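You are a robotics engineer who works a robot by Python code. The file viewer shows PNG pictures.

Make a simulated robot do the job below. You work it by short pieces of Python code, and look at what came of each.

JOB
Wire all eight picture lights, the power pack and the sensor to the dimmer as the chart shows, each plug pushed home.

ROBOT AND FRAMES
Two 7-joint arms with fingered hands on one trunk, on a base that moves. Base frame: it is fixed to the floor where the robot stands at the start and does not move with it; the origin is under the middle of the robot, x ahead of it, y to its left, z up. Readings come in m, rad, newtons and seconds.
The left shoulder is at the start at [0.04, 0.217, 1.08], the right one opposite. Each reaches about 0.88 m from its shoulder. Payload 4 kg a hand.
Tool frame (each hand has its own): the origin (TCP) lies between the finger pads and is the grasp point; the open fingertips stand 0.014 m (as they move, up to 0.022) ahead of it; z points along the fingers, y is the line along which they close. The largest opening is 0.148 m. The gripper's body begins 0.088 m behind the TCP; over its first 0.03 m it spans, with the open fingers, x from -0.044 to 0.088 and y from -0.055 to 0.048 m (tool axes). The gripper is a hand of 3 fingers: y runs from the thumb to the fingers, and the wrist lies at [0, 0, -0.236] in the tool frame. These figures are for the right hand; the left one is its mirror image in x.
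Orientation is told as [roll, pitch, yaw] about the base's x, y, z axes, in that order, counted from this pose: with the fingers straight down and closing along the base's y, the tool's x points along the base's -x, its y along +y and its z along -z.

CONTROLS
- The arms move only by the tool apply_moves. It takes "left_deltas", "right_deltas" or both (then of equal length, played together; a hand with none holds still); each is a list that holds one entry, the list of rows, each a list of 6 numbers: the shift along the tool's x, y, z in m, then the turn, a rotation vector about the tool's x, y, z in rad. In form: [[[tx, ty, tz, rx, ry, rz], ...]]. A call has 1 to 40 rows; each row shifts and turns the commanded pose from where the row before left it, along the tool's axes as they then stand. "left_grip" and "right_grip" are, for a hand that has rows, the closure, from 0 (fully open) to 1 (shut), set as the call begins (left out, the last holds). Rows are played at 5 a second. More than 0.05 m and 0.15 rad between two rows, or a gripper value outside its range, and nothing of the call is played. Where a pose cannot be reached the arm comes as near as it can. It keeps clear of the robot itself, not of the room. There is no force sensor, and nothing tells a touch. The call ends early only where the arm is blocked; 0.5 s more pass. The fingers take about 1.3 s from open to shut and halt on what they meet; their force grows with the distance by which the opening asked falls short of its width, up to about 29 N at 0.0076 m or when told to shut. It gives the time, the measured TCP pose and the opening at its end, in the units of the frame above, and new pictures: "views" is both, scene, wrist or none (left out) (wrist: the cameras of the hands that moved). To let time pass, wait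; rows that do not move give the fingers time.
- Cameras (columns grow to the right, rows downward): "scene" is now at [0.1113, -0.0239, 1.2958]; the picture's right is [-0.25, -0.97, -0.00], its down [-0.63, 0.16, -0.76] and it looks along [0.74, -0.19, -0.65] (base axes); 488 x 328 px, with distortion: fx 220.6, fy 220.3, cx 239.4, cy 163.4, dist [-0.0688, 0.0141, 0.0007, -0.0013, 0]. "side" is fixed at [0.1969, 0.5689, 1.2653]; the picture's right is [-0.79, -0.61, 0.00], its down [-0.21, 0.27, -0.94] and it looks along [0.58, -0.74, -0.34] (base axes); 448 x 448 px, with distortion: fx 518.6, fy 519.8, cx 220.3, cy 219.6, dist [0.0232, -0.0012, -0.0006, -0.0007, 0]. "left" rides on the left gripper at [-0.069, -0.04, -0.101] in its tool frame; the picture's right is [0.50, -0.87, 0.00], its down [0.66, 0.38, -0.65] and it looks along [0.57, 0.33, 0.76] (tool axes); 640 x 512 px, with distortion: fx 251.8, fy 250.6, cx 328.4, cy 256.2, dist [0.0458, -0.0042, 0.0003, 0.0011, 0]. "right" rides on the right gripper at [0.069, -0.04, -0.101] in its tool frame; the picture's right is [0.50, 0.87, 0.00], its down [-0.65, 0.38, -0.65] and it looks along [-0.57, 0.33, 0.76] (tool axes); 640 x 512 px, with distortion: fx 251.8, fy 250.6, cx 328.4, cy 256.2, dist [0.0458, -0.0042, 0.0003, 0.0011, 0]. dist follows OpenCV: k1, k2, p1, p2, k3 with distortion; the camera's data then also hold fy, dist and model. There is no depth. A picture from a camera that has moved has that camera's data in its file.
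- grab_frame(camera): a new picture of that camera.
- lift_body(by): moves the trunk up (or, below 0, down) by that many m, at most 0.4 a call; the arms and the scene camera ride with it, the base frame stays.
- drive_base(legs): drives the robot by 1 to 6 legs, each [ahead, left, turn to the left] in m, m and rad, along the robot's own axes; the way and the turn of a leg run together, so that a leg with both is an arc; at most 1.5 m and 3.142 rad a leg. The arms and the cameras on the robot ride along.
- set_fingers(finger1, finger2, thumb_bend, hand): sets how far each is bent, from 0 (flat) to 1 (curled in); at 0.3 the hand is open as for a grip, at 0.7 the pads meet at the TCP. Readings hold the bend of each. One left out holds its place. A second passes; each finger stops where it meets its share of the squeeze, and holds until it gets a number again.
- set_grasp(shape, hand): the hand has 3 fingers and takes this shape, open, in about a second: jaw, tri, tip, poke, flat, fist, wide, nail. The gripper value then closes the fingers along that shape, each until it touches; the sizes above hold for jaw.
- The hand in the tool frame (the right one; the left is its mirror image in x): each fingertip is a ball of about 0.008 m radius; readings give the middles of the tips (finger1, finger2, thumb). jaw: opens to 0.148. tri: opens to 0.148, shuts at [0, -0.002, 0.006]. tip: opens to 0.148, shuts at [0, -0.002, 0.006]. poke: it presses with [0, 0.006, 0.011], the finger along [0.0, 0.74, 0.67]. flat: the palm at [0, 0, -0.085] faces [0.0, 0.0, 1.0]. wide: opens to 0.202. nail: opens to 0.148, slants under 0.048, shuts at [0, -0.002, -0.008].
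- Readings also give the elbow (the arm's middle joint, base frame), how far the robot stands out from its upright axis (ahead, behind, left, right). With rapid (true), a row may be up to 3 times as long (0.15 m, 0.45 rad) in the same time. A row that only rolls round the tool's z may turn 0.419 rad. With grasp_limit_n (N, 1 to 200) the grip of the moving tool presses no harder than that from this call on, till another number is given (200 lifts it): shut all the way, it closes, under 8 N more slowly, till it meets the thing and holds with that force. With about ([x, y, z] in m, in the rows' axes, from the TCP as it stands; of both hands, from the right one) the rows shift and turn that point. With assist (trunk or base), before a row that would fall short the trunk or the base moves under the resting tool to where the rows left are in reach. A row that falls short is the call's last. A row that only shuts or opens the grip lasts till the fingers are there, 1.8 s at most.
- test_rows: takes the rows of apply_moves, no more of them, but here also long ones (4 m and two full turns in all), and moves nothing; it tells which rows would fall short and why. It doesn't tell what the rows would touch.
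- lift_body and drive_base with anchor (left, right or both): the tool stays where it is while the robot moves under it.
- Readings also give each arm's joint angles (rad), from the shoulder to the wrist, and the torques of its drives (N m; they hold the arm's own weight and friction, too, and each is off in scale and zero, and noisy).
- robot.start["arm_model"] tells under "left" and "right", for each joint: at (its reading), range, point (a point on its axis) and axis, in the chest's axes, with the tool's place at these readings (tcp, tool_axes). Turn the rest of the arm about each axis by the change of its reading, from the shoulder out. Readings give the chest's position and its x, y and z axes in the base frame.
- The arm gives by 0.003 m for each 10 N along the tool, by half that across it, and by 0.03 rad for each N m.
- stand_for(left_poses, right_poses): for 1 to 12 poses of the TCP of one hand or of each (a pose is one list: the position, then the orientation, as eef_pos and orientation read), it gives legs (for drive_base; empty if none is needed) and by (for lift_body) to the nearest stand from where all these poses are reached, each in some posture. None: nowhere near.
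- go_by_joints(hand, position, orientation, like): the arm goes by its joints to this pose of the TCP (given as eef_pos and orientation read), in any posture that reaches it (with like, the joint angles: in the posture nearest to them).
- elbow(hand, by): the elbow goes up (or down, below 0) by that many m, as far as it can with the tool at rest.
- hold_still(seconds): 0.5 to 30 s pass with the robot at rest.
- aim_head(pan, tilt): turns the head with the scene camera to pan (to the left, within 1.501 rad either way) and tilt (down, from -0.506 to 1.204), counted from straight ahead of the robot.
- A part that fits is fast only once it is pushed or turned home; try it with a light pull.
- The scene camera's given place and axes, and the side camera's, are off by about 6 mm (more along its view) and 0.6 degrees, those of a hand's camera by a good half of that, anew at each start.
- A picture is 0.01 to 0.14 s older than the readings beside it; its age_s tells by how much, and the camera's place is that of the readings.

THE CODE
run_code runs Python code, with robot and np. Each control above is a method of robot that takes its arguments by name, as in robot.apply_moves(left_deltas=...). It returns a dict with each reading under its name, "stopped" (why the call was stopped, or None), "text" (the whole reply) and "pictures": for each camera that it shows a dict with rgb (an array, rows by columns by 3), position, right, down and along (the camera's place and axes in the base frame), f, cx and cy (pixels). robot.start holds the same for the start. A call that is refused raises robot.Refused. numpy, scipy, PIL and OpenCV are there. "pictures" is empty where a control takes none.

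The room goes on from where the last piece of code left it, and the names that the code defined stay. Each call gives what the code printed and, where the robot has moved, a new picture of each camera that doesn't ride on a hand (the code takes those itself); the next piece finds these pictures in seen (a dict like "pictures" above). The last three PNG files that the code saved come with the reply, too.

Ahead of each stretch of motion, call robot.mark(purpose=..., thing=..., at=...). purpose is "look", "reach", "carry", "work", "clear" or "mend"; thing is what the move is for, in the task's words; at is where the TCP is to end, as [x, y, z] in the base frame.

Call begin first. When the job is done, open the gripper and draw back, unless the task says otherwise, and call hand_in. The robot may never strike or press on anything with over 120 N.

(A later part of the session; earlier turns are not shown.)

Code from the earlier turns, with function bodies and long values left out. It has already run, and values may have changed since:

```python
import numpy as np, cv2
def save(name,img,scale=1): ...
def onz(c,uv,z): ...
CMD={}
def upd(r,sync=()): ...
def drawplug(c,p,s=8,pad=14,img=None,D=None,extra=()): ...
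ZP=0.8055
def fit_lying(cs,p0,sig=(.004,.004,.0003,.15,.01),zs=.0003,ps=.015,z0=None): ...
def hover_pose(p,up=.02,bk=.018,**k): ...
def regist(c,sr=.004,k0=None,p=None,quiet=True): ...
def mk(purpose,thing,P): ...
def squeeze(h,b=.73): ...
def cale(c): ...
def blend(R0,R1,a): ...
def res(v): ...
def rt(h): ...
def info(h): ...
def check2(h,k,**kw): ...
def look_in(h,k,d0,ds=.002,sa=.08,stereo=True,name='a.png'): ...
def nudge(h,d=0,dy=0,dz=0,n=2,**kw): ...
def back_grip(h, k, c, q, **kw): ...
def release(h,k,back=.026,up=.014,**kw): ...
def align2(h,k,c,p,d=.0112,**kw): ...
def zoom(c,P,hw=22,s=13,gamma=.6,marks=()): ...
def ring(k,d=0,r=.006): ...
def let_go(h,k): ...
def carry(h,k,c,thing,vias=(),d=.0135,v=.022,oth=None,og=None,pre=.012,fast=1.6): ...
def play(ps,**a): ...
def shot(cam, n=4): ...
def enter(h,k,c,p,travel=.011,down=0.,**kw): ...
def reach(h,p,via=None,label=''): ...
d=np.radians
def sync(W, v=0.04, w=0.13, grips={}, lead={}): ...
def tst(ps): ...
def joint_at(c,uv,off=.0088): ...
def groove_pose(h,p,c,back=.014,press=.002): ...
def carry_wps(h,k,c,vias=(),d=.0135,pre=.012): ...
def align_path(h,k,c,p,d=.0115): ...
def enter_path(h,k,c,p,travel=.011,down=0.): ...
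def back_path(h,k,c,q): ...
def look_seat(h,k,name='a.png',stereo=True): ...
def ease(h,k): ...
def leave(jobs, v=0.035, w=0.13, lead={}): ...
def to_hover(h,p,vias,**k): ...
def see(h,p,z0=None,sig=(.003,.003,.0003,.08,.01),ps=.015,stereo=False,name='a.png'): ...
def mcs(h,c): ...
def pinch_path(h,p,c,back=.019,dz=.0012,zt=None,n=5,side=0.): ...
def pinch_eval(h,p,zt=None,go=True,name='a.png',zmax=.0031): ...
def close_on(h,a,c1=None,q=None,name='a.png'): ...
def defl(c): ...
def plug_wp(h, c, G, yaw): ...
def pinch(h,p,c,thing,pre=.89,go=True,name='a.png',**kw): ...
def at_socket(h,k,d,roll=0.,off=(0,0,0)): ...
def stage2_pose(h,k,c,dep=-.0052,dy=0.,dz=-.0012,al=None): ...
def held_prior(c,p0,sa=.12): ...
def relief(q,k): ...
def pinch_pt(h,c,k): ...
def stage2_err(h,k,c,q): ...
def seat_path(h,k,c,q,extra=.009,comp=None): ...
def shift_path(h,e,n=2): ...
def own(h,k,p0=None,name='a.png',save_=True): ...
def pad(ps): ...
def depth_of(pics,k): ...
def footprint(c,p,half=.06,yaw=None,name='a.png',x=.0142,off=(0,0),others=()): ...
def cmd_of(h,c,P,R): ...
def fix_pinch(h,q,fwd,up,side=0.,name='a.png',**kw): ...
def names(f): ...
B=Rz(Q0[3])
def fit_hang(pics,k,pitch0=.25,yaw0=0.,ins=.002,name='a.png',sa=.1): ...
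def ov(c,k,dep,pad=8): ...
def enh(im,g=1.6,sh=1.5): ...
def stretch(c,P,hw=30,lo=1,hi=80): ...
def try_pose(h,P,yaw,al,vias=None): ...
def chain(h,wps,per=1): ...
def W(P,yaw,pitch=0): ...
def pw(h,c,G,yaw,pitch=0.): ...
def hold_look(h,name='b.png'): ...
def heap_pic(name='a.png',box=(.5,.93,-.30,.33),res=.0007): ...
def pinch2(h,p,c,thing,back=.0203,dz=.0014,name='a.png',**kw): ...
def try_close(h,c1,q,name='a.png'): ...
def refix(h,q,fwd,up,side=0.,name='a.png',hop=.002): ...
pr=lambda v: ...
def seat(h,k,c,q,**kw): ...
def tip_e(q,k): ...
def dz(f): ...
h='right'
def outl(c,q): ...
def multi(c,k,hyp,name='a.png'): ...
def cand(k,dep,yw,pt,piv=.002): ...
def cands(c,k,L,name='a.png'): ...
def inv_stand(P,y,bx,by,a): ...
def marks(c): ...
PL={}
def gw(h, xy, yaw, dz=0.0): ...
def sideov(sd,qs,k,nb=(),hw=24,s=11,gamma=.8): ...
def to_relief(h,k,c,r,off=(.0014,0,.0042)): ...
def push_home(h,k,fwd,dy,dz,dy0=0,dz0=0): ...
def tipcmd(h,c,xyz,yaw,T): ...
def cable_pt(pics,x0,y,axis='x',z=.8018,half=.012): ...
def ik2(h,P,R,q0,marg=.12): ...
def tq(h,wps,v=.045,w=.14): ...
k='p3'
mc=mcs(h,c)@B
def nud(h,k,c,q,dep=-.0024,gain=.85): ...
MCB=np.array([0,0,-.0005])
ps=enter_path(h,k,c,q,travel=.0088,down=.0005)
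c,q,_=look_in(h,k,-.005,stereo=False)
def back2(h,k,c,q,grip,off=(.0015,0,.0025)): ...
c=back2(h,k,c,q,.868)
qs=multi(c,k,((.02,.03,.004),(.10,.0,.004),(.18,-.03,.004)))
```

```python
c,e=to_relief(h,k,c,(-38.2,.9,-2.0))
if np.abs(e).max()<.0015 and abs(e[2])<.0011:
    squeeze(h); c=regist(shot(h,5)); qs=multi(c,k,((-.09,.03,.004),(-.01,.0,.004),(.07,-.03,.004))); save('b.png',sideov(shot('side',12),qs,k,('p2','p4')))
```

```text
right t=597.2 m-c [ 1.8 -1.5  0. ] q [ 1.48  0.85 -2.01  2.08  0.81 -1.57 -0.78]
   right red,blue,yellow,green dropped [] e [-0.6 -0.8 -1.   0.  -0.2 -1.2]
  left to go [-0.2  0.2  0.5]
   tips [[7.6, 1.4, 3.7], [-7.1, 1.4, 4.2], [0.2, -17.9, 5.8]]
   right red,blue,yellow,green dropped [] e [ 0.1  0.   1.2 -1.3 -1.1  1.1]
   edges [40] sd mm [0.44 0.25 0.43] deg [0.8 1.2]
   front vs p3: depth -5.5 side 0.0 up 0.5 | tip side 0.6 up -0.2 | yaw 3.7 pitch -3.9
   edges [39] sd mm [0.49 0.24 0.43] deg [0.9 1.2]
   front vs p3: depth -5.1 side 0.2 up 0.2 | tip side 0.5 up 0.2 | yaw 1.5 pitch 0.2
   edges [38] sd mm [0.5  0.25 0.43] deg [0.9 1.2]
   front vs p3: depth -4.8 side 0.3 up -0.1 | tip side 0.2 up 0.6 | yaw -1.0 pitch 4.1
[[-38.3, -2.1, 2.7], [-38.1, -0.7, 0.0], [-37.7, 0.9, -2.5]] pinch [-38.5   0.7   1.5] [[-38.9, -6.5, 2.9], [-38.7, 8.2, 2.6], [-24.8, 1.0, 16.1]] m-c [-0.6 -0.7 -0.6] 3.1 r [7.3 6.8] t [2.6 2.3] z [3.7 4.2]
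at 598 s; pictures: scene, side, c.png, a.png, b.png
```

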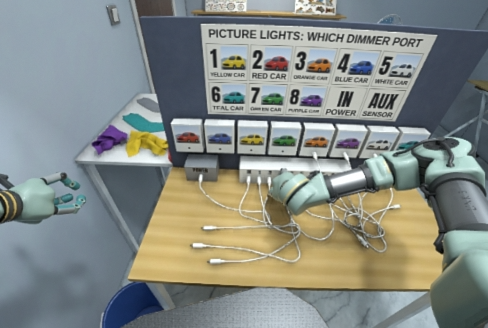

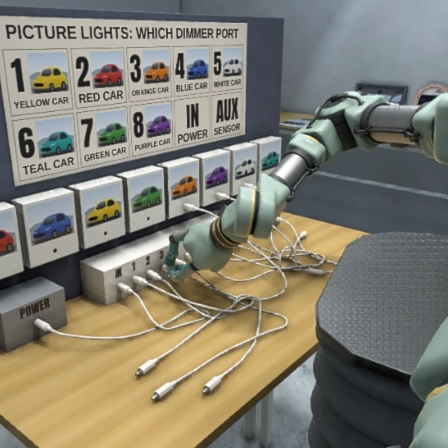

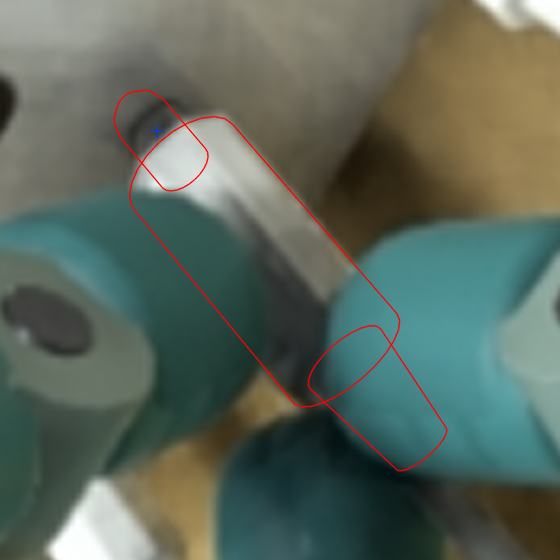

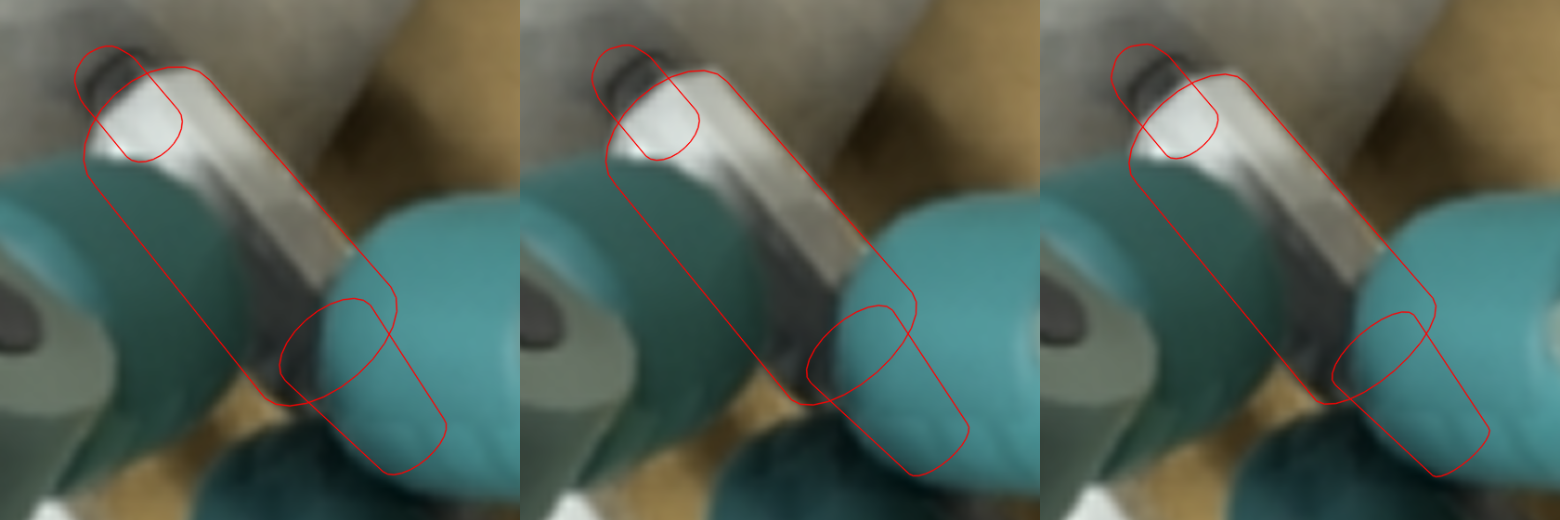

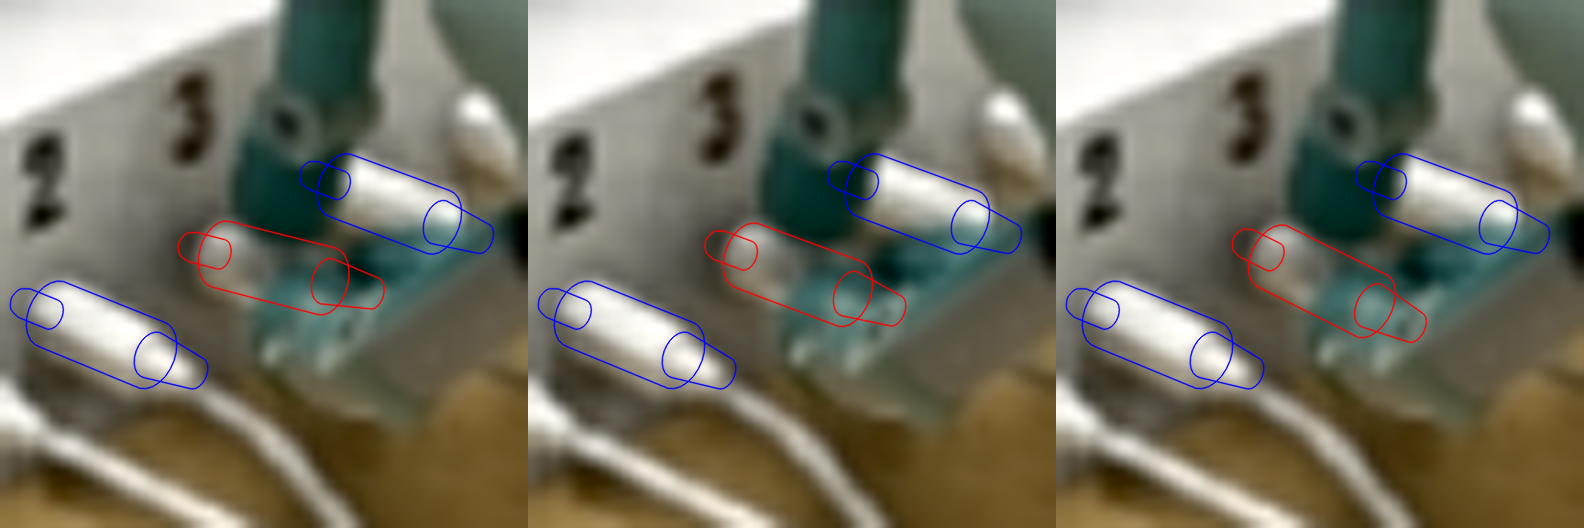

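```python
upd(robot.set_fingers(finger1=.655,finger2=.655,hand=h)); c=regist(shot(h,5)); qs=multi(c,k,((.06,.03,.004),(.14,.0,.004),(.22,-.03,.004))); save('b.png',sideov(shot('side',14),qs,k,('p2','p4')))
```

```text
right red,blue,yellow,green dropped [] e [ 0.7 -0.5 -0.2 -0.8  0.1 -0.3]
   edges [92] sd mm [0.35 0.23 0.4 ] deg [0.7 1.1]
   front vs p3: depth -5.2 side 0.2 up -0.2 | tip side 0.2 up 0.3 | yaw 0.1 pitch 3.0
   edges [95] sd mm [0.33 0.23 0.4 ] deg [0.8 1.1]
   front vs p3: depth -4.8 side 0.3 up -0.4 | tip side -0.1 up 0.6 | yaw -2.2 pitch 6.6
   edges [96] sd mm [0.32 0.23 0.4 ] deg [0.8 1.1]
   front vs p3: depth -4.4 side 0.4 up -0.6 | tip side -0.3 up 1.0 | yaw -4.5 pitch 10.1
[[-38.2, 0.1, -1.9], [-37.5, 1.6, -4.2], [-36.8, 2.9, -6.4]] pinch [-37.5   0.9   1.6] [[-40.9, -13.3, -4.8], [-40.4, 16.5, -3.6], [-22.9, 1.6, 17.1]] m-c [ 0.9  1.1 -0.8] 0.7 r [17.4 17.1] t [-0.7  0.6] z [6.5 6.4]
at 600 s; pictures: scene, side, c.png, a.png, b.png
```

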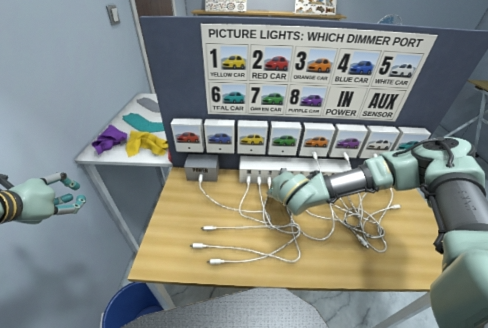

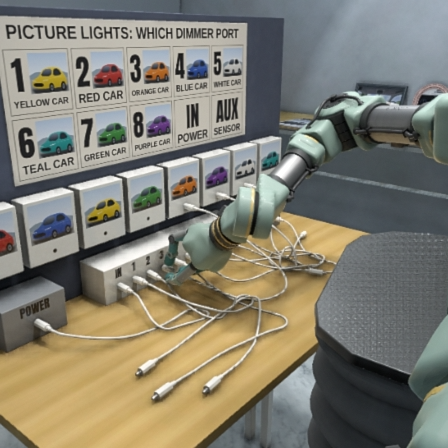

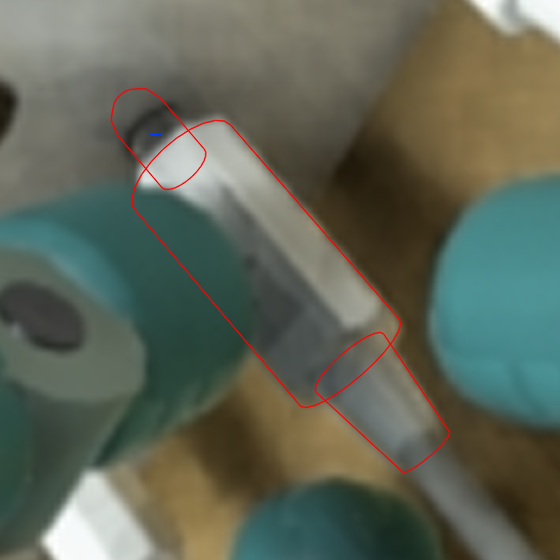

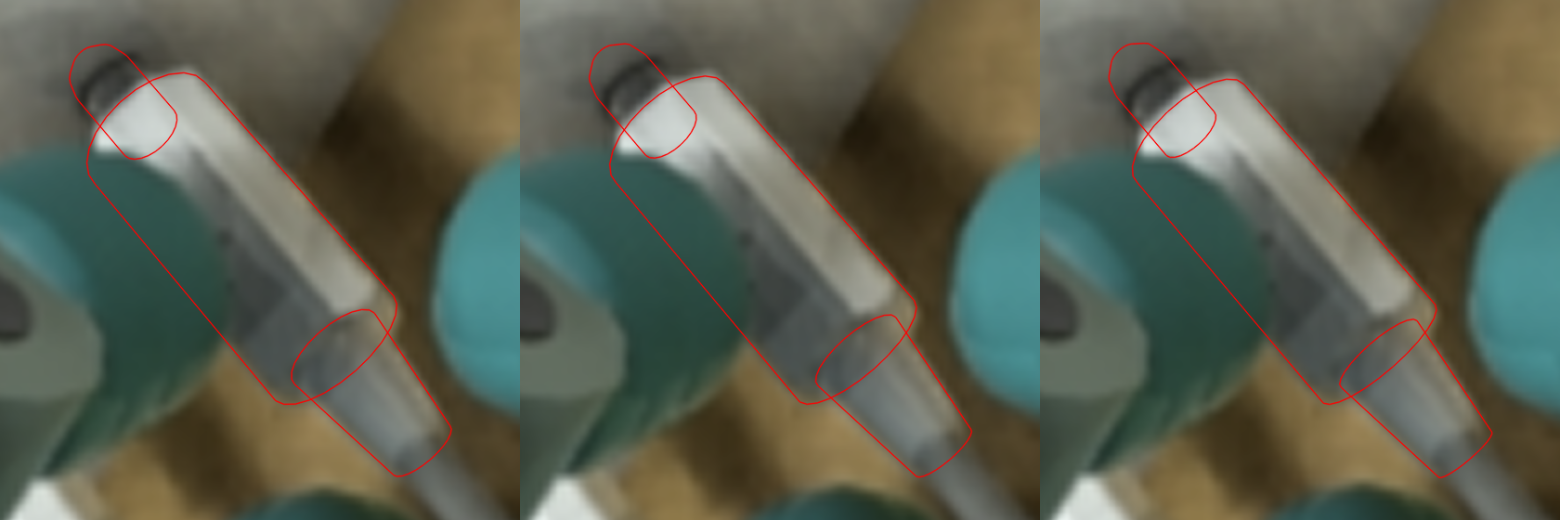

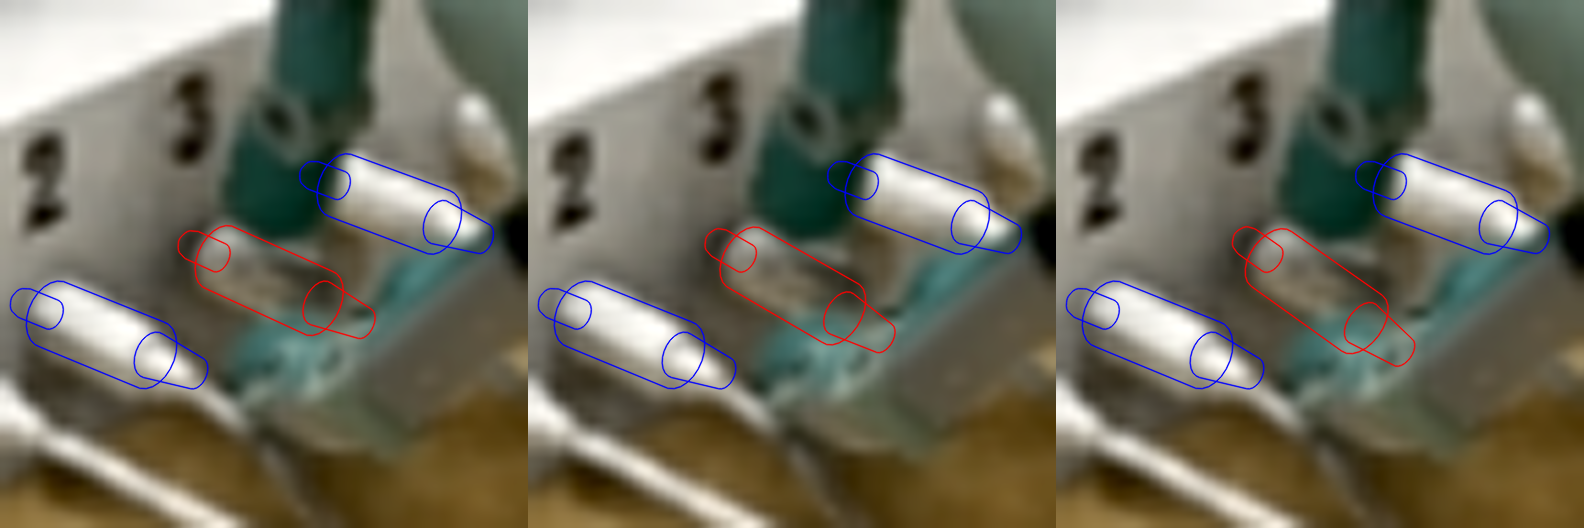

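```python
c,e=to_relief(h,k,c,(-38.0,.4,-2.3),off=(.0016,0,.0022))
if np.abs(e).max()<.0015 and abs(e[2])<.0011:
    squeeze(h); c=regist(shot(h,5)); qs=multi(c,k,((-.09,.03,.004),(-.01,.0,.004),(.07,-.03,.004))); save('b.png',sideov(shot('side',12),qs,k,('p2','p4')))
```

```text
right t=600.4 m-c [ 0.7 -1.1  0.7] q [ 1.47  0.85 -2.01  2.07  0.8  -1.56 -0.78]
   right red,blue,yellow,green dropped [] e [-0.5  0.2  0.5 -0.7 -0.4 -0.3]
  left to go [-0.2 -0.2  0.5]
   tips [[9.8, 3.9, 4.6], [-7.8, 2.9, 5.5], [-0.2, -19.1, 6.0]]
   right red,blue,yellow,green dropped [] e [ 0.7  0.1  0.3 -1.8 -0.1 -0.4]
   edges [49] sd mm [0.43 0.24 0.42] deg [0.8 1.1]
   front vs p3: depth -5.5 side -0.1 up 0.4 | tip side 0.5 up -0.2 | yaw 3.5 pitch -3.7
   edges [50] sd mm [0.42 0.24 0.42] deg [0.8 1.1]
   front vs p3: depth -5.0 side 0.0 up 0.2 | tip side 0.2 up 0.1 | yaw 1.2 pitch -0.3
   edges [54] sd mm [0.49 0.24 0.42] deg [0.8 1.2]
   front vs p3: depth -4.8 side 0.2 up -0.1 | tip side -0.0 up 0.5 | yaw -1.4 pitch 3.8
[[-38.4, -2.1, 2.6], [-38.0, -0.6, 0.3], [-37.7, 1.0, -2.3]] pinch [-37.5   0.6  -1.5] [[-38.8, -8.7, -2.5], [-37.7, 8.9, -2.3], [-22.8, 1.4, 14.0]] m-c [-0.7  0.2 -1.1] 2.0 r [10.4  8.2] t [1.5 1.4] z [4.6 5.5]
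at 602 s; pictures: scene, side, c.png, a.png, b.png
```

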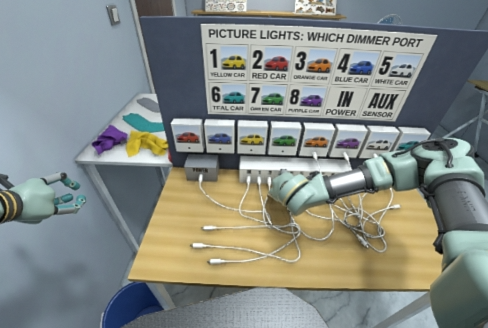

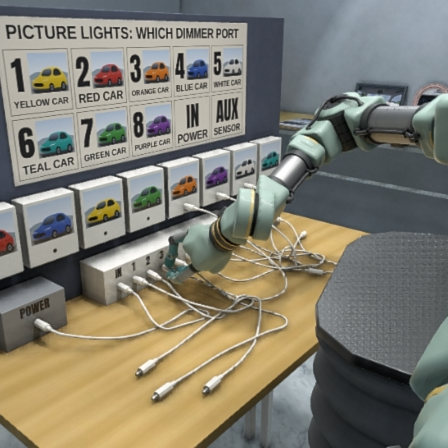

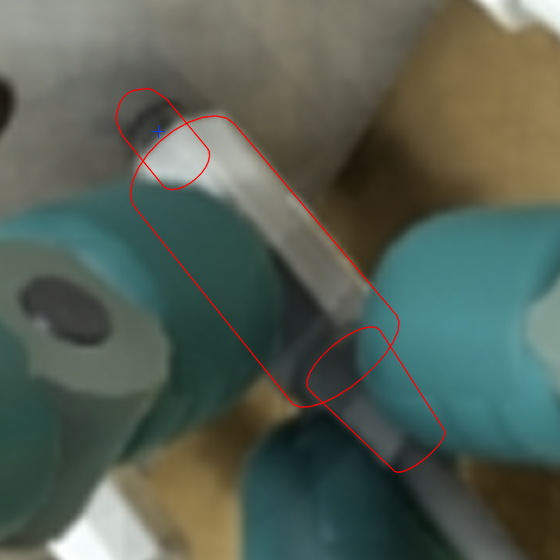

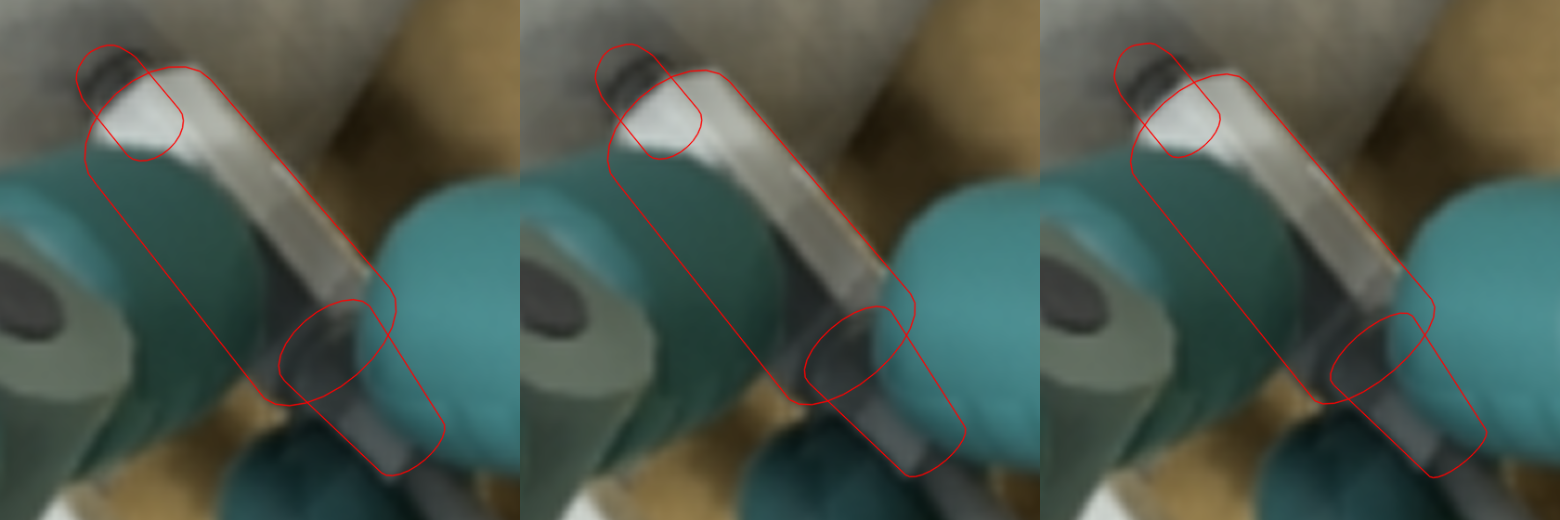

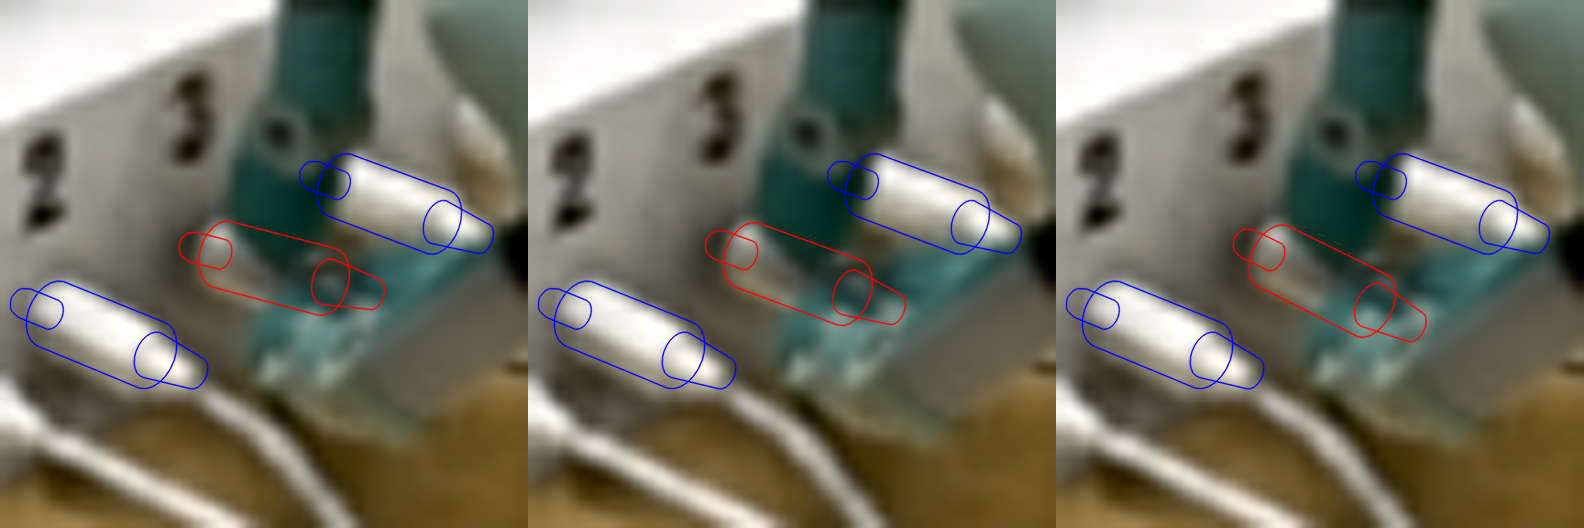

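```python
c=push_home(h,k,13.8,-.6,1.2,-.2,1.8); save('b.png',sideov(shot('side',12),[cand(k,0,0,0)],k,('p2','p4')))
```

```text
right t=603.3 m-c [-5.8  0.5 -1.1] q [ 1.48  0.85 -2.01  2.03  0.81 -1.52 -0.82]
   right red,blue,yellow,green dropped [] e [-0.2 -0.2 -0.8 -0.8 -0.  -1.6]
F 10.0
[-37.   0.   0.] [-34.5   0.    0. ] [-33.   0.   0.] pinch [-28.2   0.    0.9] [[-31.7, -8.1, -1.2], [-30.7, 8.2, -0.3], [-13.4, 0.8, 16.3]] m-c [-5.6  0.8 -3.1] -0.6 r [10.5  9.1] t [-1.1 -0.3] z [3.7 4. ]
at 603 s; pictures: scene, side, a.png, b.png
```

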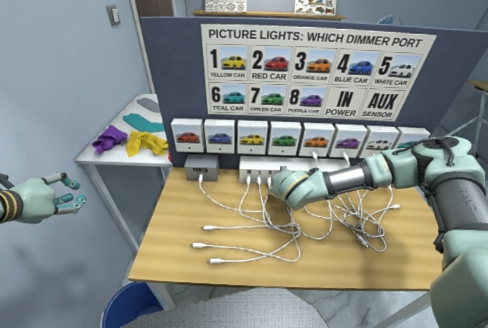

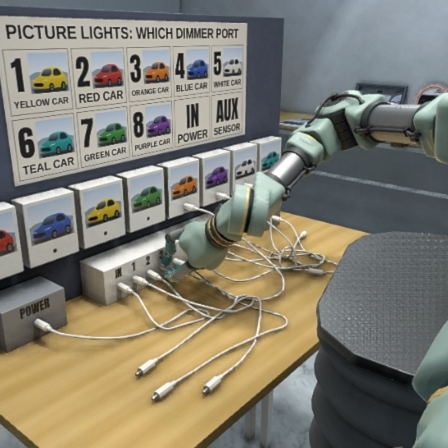

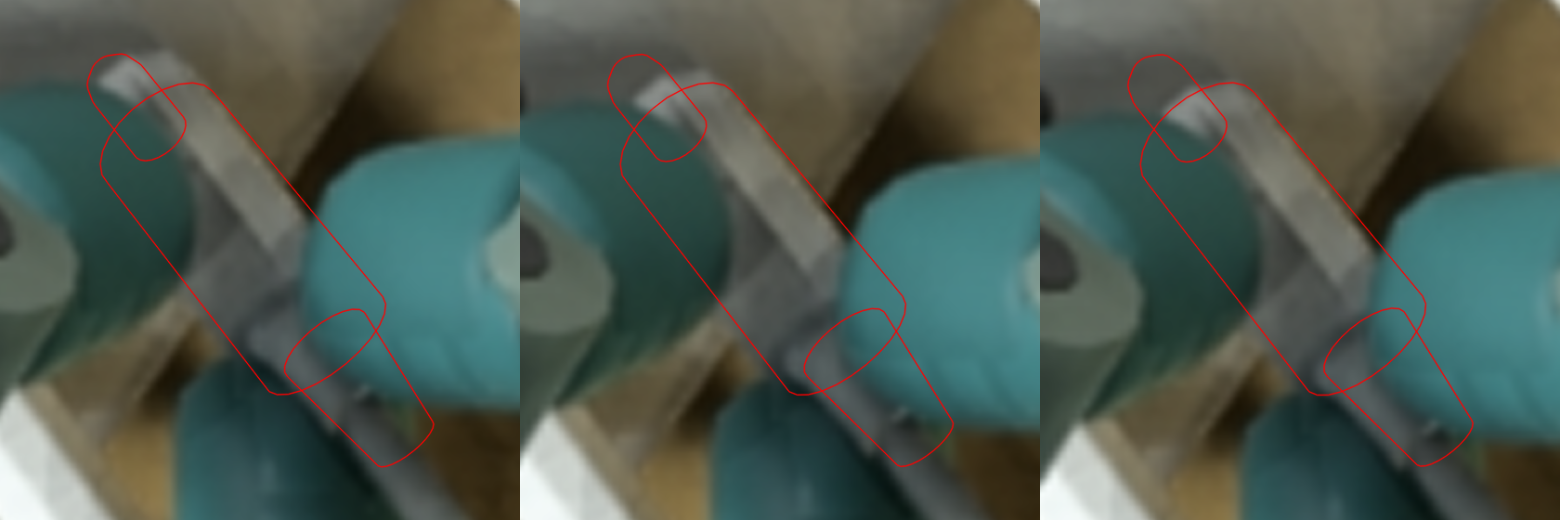

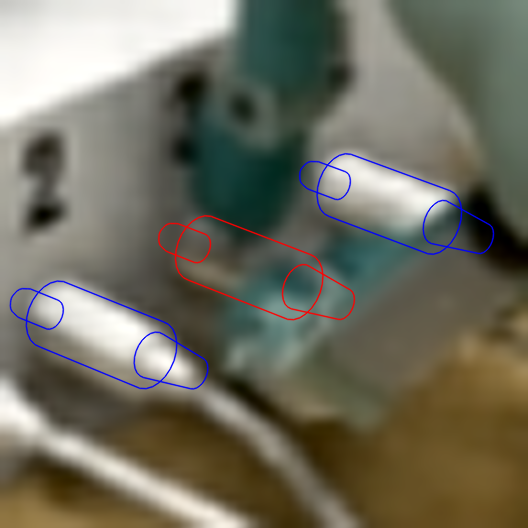

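```python
sd=shot('side',8); sc=shot('scene',8)
u=onz(cale(sd),np.array([138.,376.]),ZP); print(np.round(u,3))
PL['c'],cs=fit_lying([sd,sc],np.array([u[0]+.001,u[1]-.006,ZP,d(97),0]),sig=(.005,.005,.0003,.1,.01)); save('b.png',drawplug(cs[0],PL['c'],pad=14))
p=PL['c']; Hh=hover_pose(p)
wps=[(np.array([.775,-.06,.885]),blend(CMD[h][1],Hh[1],.15)),(np.array([.70,.04,.88]),blend(CMD[h][1],Hh[1],.65)),Hh]
mk('clear','port 3 plug',wps[0][0]); ps=leave({h:(k,wps)},v=.035)
if tst(ps):
    play({h:ps[h][:2]}); mk('reach','cable end for the yellow light',Hh[0]); play({h:ps[h][2:]},right_grip=.878)
    c,PL['c']=see(h,p,sig=(.004,.004,.0003,.1,.01)); sc,sd=heap_pic(name='c.png',box=(.52,.88,-.36,.22),res=.00065)
```

```text
[0.666 0.159 0.806]
   edges [57, 47] sd mm [0.45 0.65 0.34] deg [1.4 0.8]
front [0.6739 0.1451 0.8054] yaw 88.6 pitch -0.2
17 rows: every row is in reach
right fingertips at the last pose, as now bent (base frame): [[0.683, 0.106, 0.827], [0.667, 0.107, 0.828], [0.675, 0.123, 0.845]]
  right t=604.1 m-c [ 2.4  0.3 -0.8] q [ 1.48  0.85 -2.    2.05  0.81 -1.54 -0.8 ]
  right t=607.7 m-c [ 2.  -1.2 -2.3] q [ 1.69  0.68 -2.35  1.96  0.34 -0.03 -2.09]
   right  dropped [] e [0. 0. 0. 0. 0. 0.]
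   edges [100] sd mm [0.2  0.32 0.32] deg [0.5 0.7]
front [0.6707 0.1496 0.8054] yaw 93.9 pitch 0.1
at 608 s; pictures: scene, side, b.png, a.png, c.png
```

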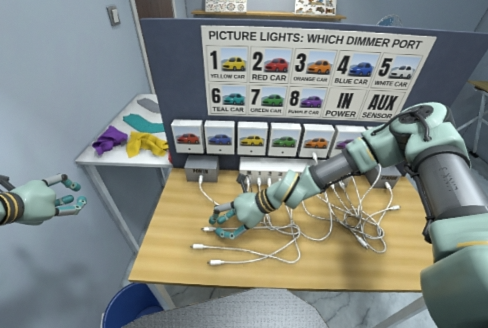

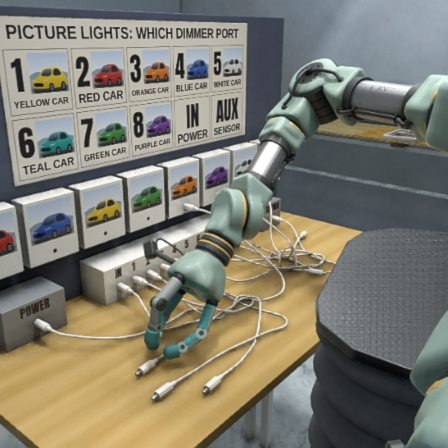

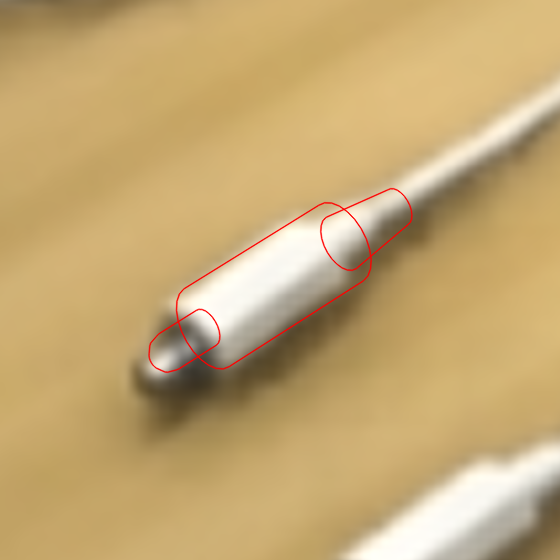

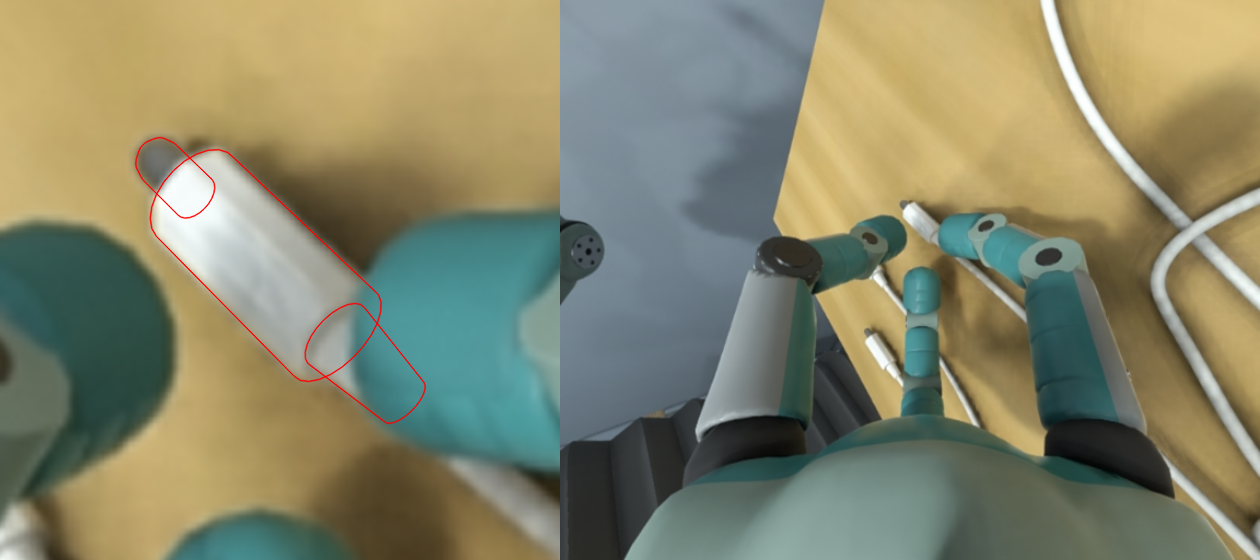

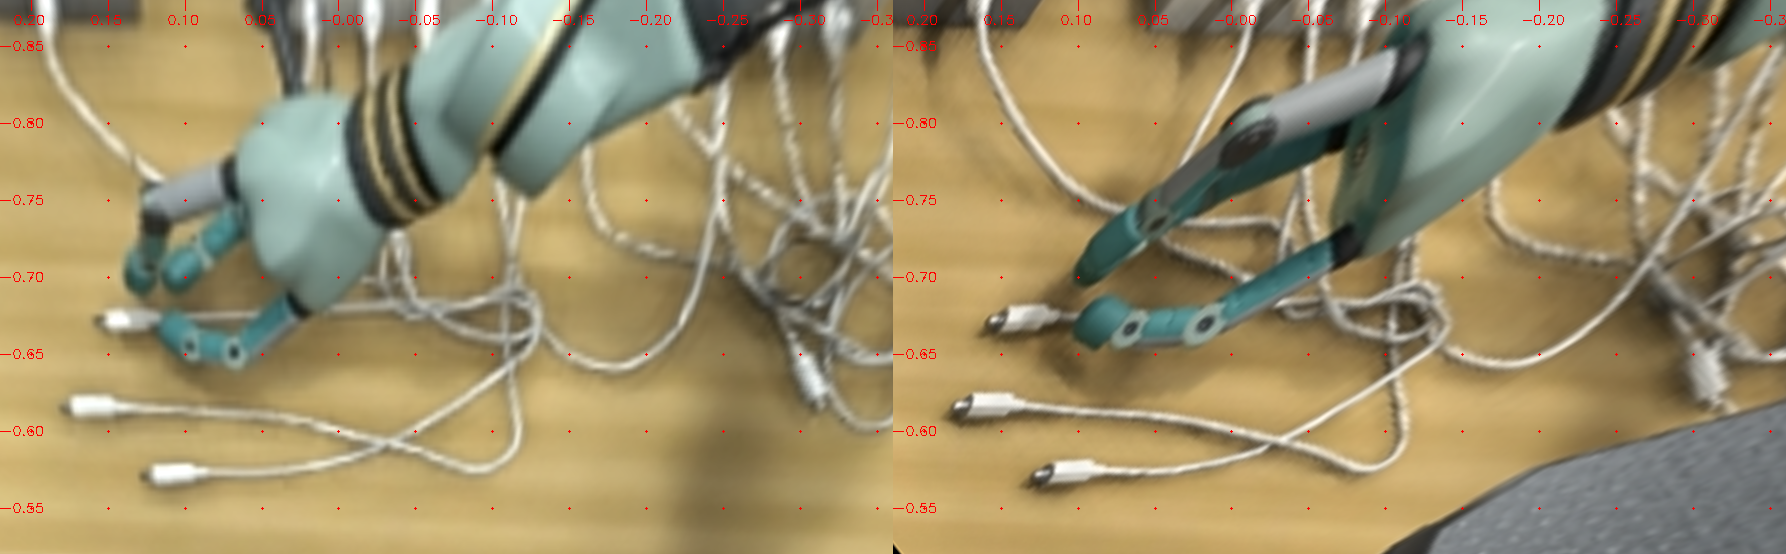

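```python
c,q,ok=pinch2(h,PL['c'],c,'cable end for the yellow light',back=.0205,dz=.0006); print(ok)
```

```text
settled m-c [-0.4 -2.  -1.2]
  right t=609.3 m-c [ 1.6 -1.5  1.3] q [ 1.66  0.58 -2.36  1.85  0.29  0.08 -2.12]
   right  dropped [] e [0. 0. 0. 0. 0. 0.]
   edges [101] sd mm [0.2  0.21 0.28] deg [0.4 0.7]
front [0.6726 0.1498 0.8056] yaw 95.0 pitch 0.1
  settled m-c [ 0.9 -0.7 -0.3]
  right before squeeze: behind 19.6 side -0.7 tips above axis -0.0 defl 1.9 yaw err -1.1
  NOT squeezed
False
at 609 s; pictures: scene, side, a.png
```

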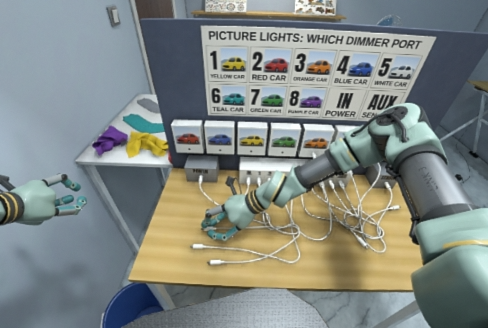

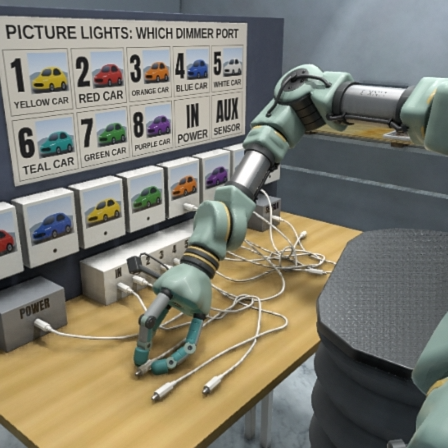

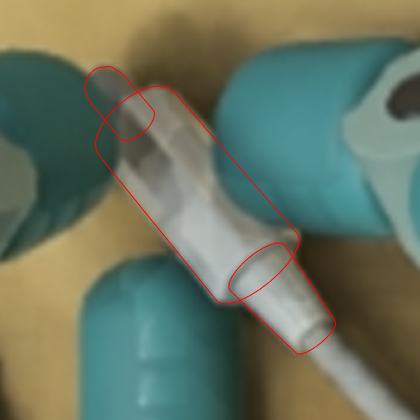

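```python
import inspect
print(info(h) if True else '')
```

```text
  right t=609.3 m-c [ 1.6 -1.5  1.3] q [ 1.66  0.58 -2.36  1.85  0.29  0.08 -2.12]
None
at 609 s; pictures: none, as the robot has not moved
```

```python
for n in ['close_on','try_close','squeeze','pw','carry_wps','own','nud','enter_path','look_in','back2','to_relief','push_home','leave','path','play','W','tq','chain','pinch2','refix','see','grasp_pose','hover_pose','to_hover','gw','groove_pose','tipcmd','hold_look']:
    print('==',n); 
    try: dz(n)
    except Exception as e: print('ERR',e)
heap_pic('a.png',box=(0.5,0.95,-0.6,0.35),res=0.0009)
sd=shot('side'); save('b.png',sd['rgb'],2)
cc=shot('right'); save('c.png',cc['rgb'],1.5)
```

```text
ad={}) BUILD_MAP =>out; dict CMD CALL =>keep; BUILD_MAP =>W; jobs items|self CALL GET_ITER to L3 UNPACK_SEQUENCE =>h; UNPACK_SEQUENCE =>k, wps; k TO_BOOL to L2 ease h, k CALL UNPACK_SEQUENCE out, h =>; =>up, out; h BINARY_SUBSCR -1 BINARY_SUBSCR CMD h =>; up BUILD_LIST wps + W, h =>; to L1 CMD h BINARY_SUBSCR BUILD_LIST 2 * out, h =>; wps, W h =>; to L1 END_FOR POP_TOP sync W, v w, lead ('lead',) CALL_KW =>ps; CMD update|self keep CALL POP_TOP ps GET_ITER h SWAP BUILD_MAP SWAP GET_ITER to L5 =>h, h; out, h BINARY_SUBSCR ps, h BINARY_SUBSCR + MAP_ADD to L4 END_FOR POP_TOP SWAP =>h; RETURN_VALUE SWAP POP_TOP SWAP =>h; RERAISE
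== path
path (start, wps, v=0.04, w=0.12, n=None, nmin=2) start 0 BINARY_SUBSCR BUILD_LIST wps GET_ITER p _ SWAP BUILD_LIST SWAP GET_ITER to L2 UNPACK_SEQUENCE =>p, _; np array|self p float CALL LIST_APPEND to L1 END_FOR POP_TOP SWAP =>_; =>p; + =>Ps, start; 1 BINARY_SUBSCR BUILD_LIST wps GET_ITER _ r SWAP BUILD_LIST SWAP GET_ITER to L4 UNPACK_SEQUENCE =>_, r; r LIST_APPEND to L3 END_FOR POP_TOP SWAP =>r; =>_; + =>Rs; range len wps CALL CALL GET_ITER i SWAP BUILD_LIST SWAP GET_ITER to L6 =>i; Rot from_matrix|self Rs, i BINARY_SUBSCR T Rs, i 1 + BINARY_SUBSCR @ CALL as_rotvec|self CALL LIST_APPEND to L5 END_FOR POP_TOP =>rv; =>i; np array|self range len wps CALL CALL GET_ITER i SWAP BUILD_LIST SWAP GET_ITER to L8 =>i; max np linalg norm|self Ps, i 1 + BINARY_SUBSCR Ps, i BINARY_SUBSCR - CALL v / np linalg norm|self rv, i BINARY_SUBSCR CALL w / 0.001 CALL LIST_APPEND to L7 END_FOR POP_TOP SWAP =>i; CALL =>d; np r_ 0 np cumsum|self d CALL BUILD_TUPLE BINARY_SUBSCR =>s; PchipInterpolator s np array|self Ps CALL CALL =>f; n COPY TO_BOOL to L9 POP_TOP max nmin int np ceil|self s -1 BINARY_SUBSCR 1.0 * 1.5 + CALL CALL CALL =>N; np minimum|self 1 np minimum|self np arange|self N CALL 1 + N np arange|self N CALL - CALL 2.2 / CALL =>sp; np cumsum|self sp CALL sp sum|self CALL / s -1 BINARY_SUBSCR * =>u; BUILD_LIST =>out; u GET_ITER to L11 =>x; min np searchsorted|self s x 'right' ('side',) CALL_KW 1 - len wps CALL 1 - CALL =>i; x s, i BINARY_SUBSCR - d, i BINARY_SUBSCR / =>a; out append|self f min x s -1 BINARY_SUBSCR CALL CALL Rs, i BINARY_SUBSCR Rot from_rotvec|self rv, i BINARY_SUBSCR min a 1 CALL * CALL as_matrix|self CALL @ BUILD_TUPLE CALL POP_TOP to L10 END_FOR POP_TOP out RETURN_VALUE SWAP POP_TOP SWAP =>_; =>p; RERAISE SWAP POP_TOP SWAP =>r; =>_; RERAISE SWAP POP_TOP SWAP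 =>i; RERAISE SWAP POP_TOP SWAP =>i; RERAISE
== play
play (ps, **a) ps GET_ITER h SWAP BUILD_MAP SWAP GET_ITER to L2 =>h, h; rows_of CMD h BINARY_SUBSCR ps, h BINARY_SUBSCR CALL MAP_ADD to L1 END_FOR POP_TOP =>rows; =>h; len list rows values|self CALL CALL 0 BINARY_SUBSCR CALL =>N; range 0 N 40 CALL GET_ITER to L9 =>i; upd robot apply_moves () BUILD_MAP ps GET_ITER h SWAP BUILD_MAP SWAP GET_ITER to L5 =>h, h; '_deltas' + rows, h BINARY_SUBSCR i, i 40 + BINARY_SLICE BUILD_LIST MAP_ADD to L4 END_FOR POP_TOP SWAP =>h; DICT_MERGE i 0 bool(==) to L6 a to L7 BUILD_MAP DICT_MERGE CALL_FUNCTION_EX CALL =>r; r get|self 'stopped' CALL TO_BOOL to L8 to L3 print r 'text' BINARY_SUBSCR CALL POP_TOP POP_TOP to L10 END_FOR POP_TOP ps GET_ITER to L14 =>h; r get|self 'stopped' CALL TO_BOOL to L12 ps, h BINARY_SUBSCR -1 BINARY_SUBSCR to L13 meas h CALL CMD h =>; info h CALL POP_TOP to L11 END_FOR POP_TOP r RETURN_VALUE SWAP POP_TOP SWAP =>h; RERAISE SWAP POP_TOP SWAP =>h; RERAISE
== W
W (P, yaw, pitch=0) np array|self P float CALL Rtool d yaw CALL AL d pitch CALL + CALL BUILD_TUPLE RETURN_VALUE
== tq
tq (h, wps, v=0.045, w=0.14) path CMD h BINARY_SUBSCR wps, v w CALL =>ps; robot test_rows () BUILD_MAP h '_deltas' + rows_of CMD h BINARY_SUBSCR ps CALL None 40 BINARY_SLICE BUILD_LIST BUILD_MAP DICT_MERGE CALL_FUNCTION_EX =>r; len ps CALL r 'text' BINARY_SUBSCR split|self '\n' CALL 0 BINARY_SUBSCR None 150 BINARY_SLICE BUILD_TUPLE RETURN_VALUE
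== chain
chain (h, wps, per=1) rows_of CMD h BINARY_SUBSCR wps CALL =>rows; robot test_rows () BUILD_MAP h '_deltas' + rows BUILD_LIST BUILD_MAP DICT_MERGE CALL_FUNCTION_EX =>r; print len rows CALL r 'text' BINARY_SUBSCR split|self '\n' h + ' fingertips' + CALL 0 BINARY_SUBSCR None 600 BINARY_SLICE replace|self '\n' ' | ' CALL CALL POP_TOP r RETURN_VALUE
== pinch2
pinch2 (h, p, c, thing, back=0.0203, dz=0.0014, name='a.png', **kw) pinch h, p c, thing BUILD_TUPLE False back, dz name ('go', 'back', 'dz', 'name') BUILD_CONST_KEY_MAP kw DICT_MERGE CALL_FUNCTION_EX UNPACK_SEQUENCE =>c1, q; try_close h, c1 q, name CALL RETURN_VALUE
== refix
refix (h, q, fwd, up, side=0.0, name='a.png', hop=0.002) CMD h BINARY_SUBSCR UNPACK_SEQUENCE =>Pc, Rc; Pc Rz q 3 BINARY_SUBSCR CALL fwd, side up BUILD_LIST @ + =>E; play h, Pc E + 2 / 0 0 hop BUILD_LIST + Rc BUILD_TUPLE E 0 0 hop 0.5 * BUILD_LIST + Rc BUILD_TUPLE E, Rc BUILD_TUPLE BUILD_LIST BUILD_MAP CALL POP_TOP pinch_eval h, q False name ('go', 'name') CALL_KW UNPACK_SEQUENCE =>c1, q1; try_close h, c1 q1, name CALL RETURN_VALUE
== see
see (h, p, z0=None, sig=(0.003, 0.003, 0.0003, 0.08, 0.01), ps=0.015, stereo=False, name='a.png') regist shot h 4 CALL CALL =>c, stereo; TO_BOOL to L1 regist shot other h CALL 4 CALL CALL BUILD_LIST to L2 BUILD_LIST =>os_; fit_lying c BUILD_LIST os_ + p, sig z0, ps z0 to L3 0.0003 to L4 0.002 ('sig', 'z0', 'ps', 'zs') CALL_KW UNPACK_SEQUENCE =>q, cs; save name np hstack|self cs GET_ITER x SWAP BUILD_LIST SWAP GET_ITER to L6 =>x; drawplug x, q 22 ('pad',) CALL_KW LIST_APPEND to L5 END_FOR POP_TOP SWAP =>x; cv2 resize|self c 'rgb' BINARY_SUBSCR (700, 560) CALL BUILD_LIST + CALL CALL POP_TOP c, q BUILD_TUPLE RETURN_VALUE SWAP POP_TOP SWAP =>x; RERAISE
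== grasp_pose
grasp_pose (p, back=0.0195, dz=0.0, al=None, yaw=None, zt=None) Rz p 3 BINARY_SUBSCR CALL None None BUILD_SLICE 0 BUILD_TUPLE BINARY_SUBSCR =>X, p; None 3 BINARY_SLICE back, X * - =>G, zt; to L1 ZP to L2 zt dz + G 2 =>; Rtool yaw to L3 p 3 BINARY_SUBSCR to L4 yaw al to L5 AL to L6 al CALL =>R; G, R BUILD_LIST (0, 0.0074, 0.006) LIST_EXTEND @ - R BUILD_TUPLE RETURN_VALUE
== hover_pose
hover_pose (p, up=0.02, bk=0.018, **k) grasp_pose p BUILD_TUPLE BUILD_MAP k DICT_MERGE CALL_FUNCTION_EX UNPACK_SEQUENCE =>P, R; P 0 0 up BUILD_LIST + bk Rz p 3 BINARY_SUBSCR CALL None None BUILD_SLICE 0 BUILD_TUPLE BINARY_SUBSCR * - R BUILD_TUPLE RETURN_VALUE
== to_hover
to_hover (h, p, vias, **k) hover_pose p BUILD_TUPLE BUILD_MAP k DICT_MERGE CALL_FUNCTION_EX =>B; CMD h BINARY_SUBSCR 1 BINARY_SUBSCR =>Rc, vias; GET_ITER P a SWAP BUILD_LIST SWAP GET_ITER to L4 UNPACK_SEQUENCE =>P, a; np array|self P float CALL np isscalar|self a CALL TO_BOOL to L2 blend Rc, B 1 BINARY_SUBSCR a CALL to L3 a BUILD_TUPLE LIST_APPEND to L1 END_FOR POP_TOP SWAP =>a; =>P; B BUILD_LIST + RETURN_VALUE SWAP POP_TOP SWAP =>a; =>P; RERAISE
== gw
gw (h, xy, yaw, dz=0.0) CMD h BINARY_SUBSCR UNPACK_SEQUENCE =>Pc, Rc; Pc, Rc BUILD_LIST (0, 0.005, 0.006) LIST_EXTEND @ + =>g; Rtool d yaw CALL AL CALL =>R; np r_ xy, g 2 BINARY_SUBSCR dz + BUILD_TUPLE BINARY_SUBSCR R BUILD_LIST (0, 0.005, 0.006) LIST_EXTEND @ - R BUILD_TUPLE RETURN_VALUE
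== groove_pose
groove_pose (h, p, c, back=0.014, press=0.002) Rtool p 3 BINARY_SUBSCR AL CALL =>R, p; None 3 BINARY_SLICE back Rz p 3 BINARY_SUBSCR CALL None None BUILD_SLICE 0 BUILD_TUPLE BINARY_SUBSCR * - 0 0 0.0102 press - BUILD_LIST + =>G; to_cmd h, c G, R BUILD_LIST (0, 0.005, 0.006) LIST_EXTEND @ - R CALL RETURN_VALUE
== tipcmd
tipcmd (h, c, xyz, yaw, T) Rtool d yaw CALL AL CALL =>R; to_cmd h, c np array|self xyz CALL R, T @ - R CALL RETURN_VALUE
== hold_look
hold_look (h, name='b.png') regist shot h 3 CALL CALL =>c; fit_held c BUILD_LIST held_now c CALL (0.002, 0.002, 0.002, 0.06, 0.06) 0.08 ('sig', 'sa') CALL_KW UNPACK_SEQUENCE =>q, cs_; print '  defl' defl c CALL rt h CALL 'tau' np round|self ST h '_joint torques' + BINARY_SUBSCR 1 CALL CALL POP_TOP save name np hstack|self drawplug cs_ 0 BINARY_SUBSCR q 14 ('pad',) CALL_KW cv2 resize|self c 'rgb' BINARY_SUBSCR (700, 560) CALL BUILD_LIST CALL CALL POP_TOP c, q BUILD_TUPLE RETURN_VALUE
at 609 s; pictures: b.png, c.png
```

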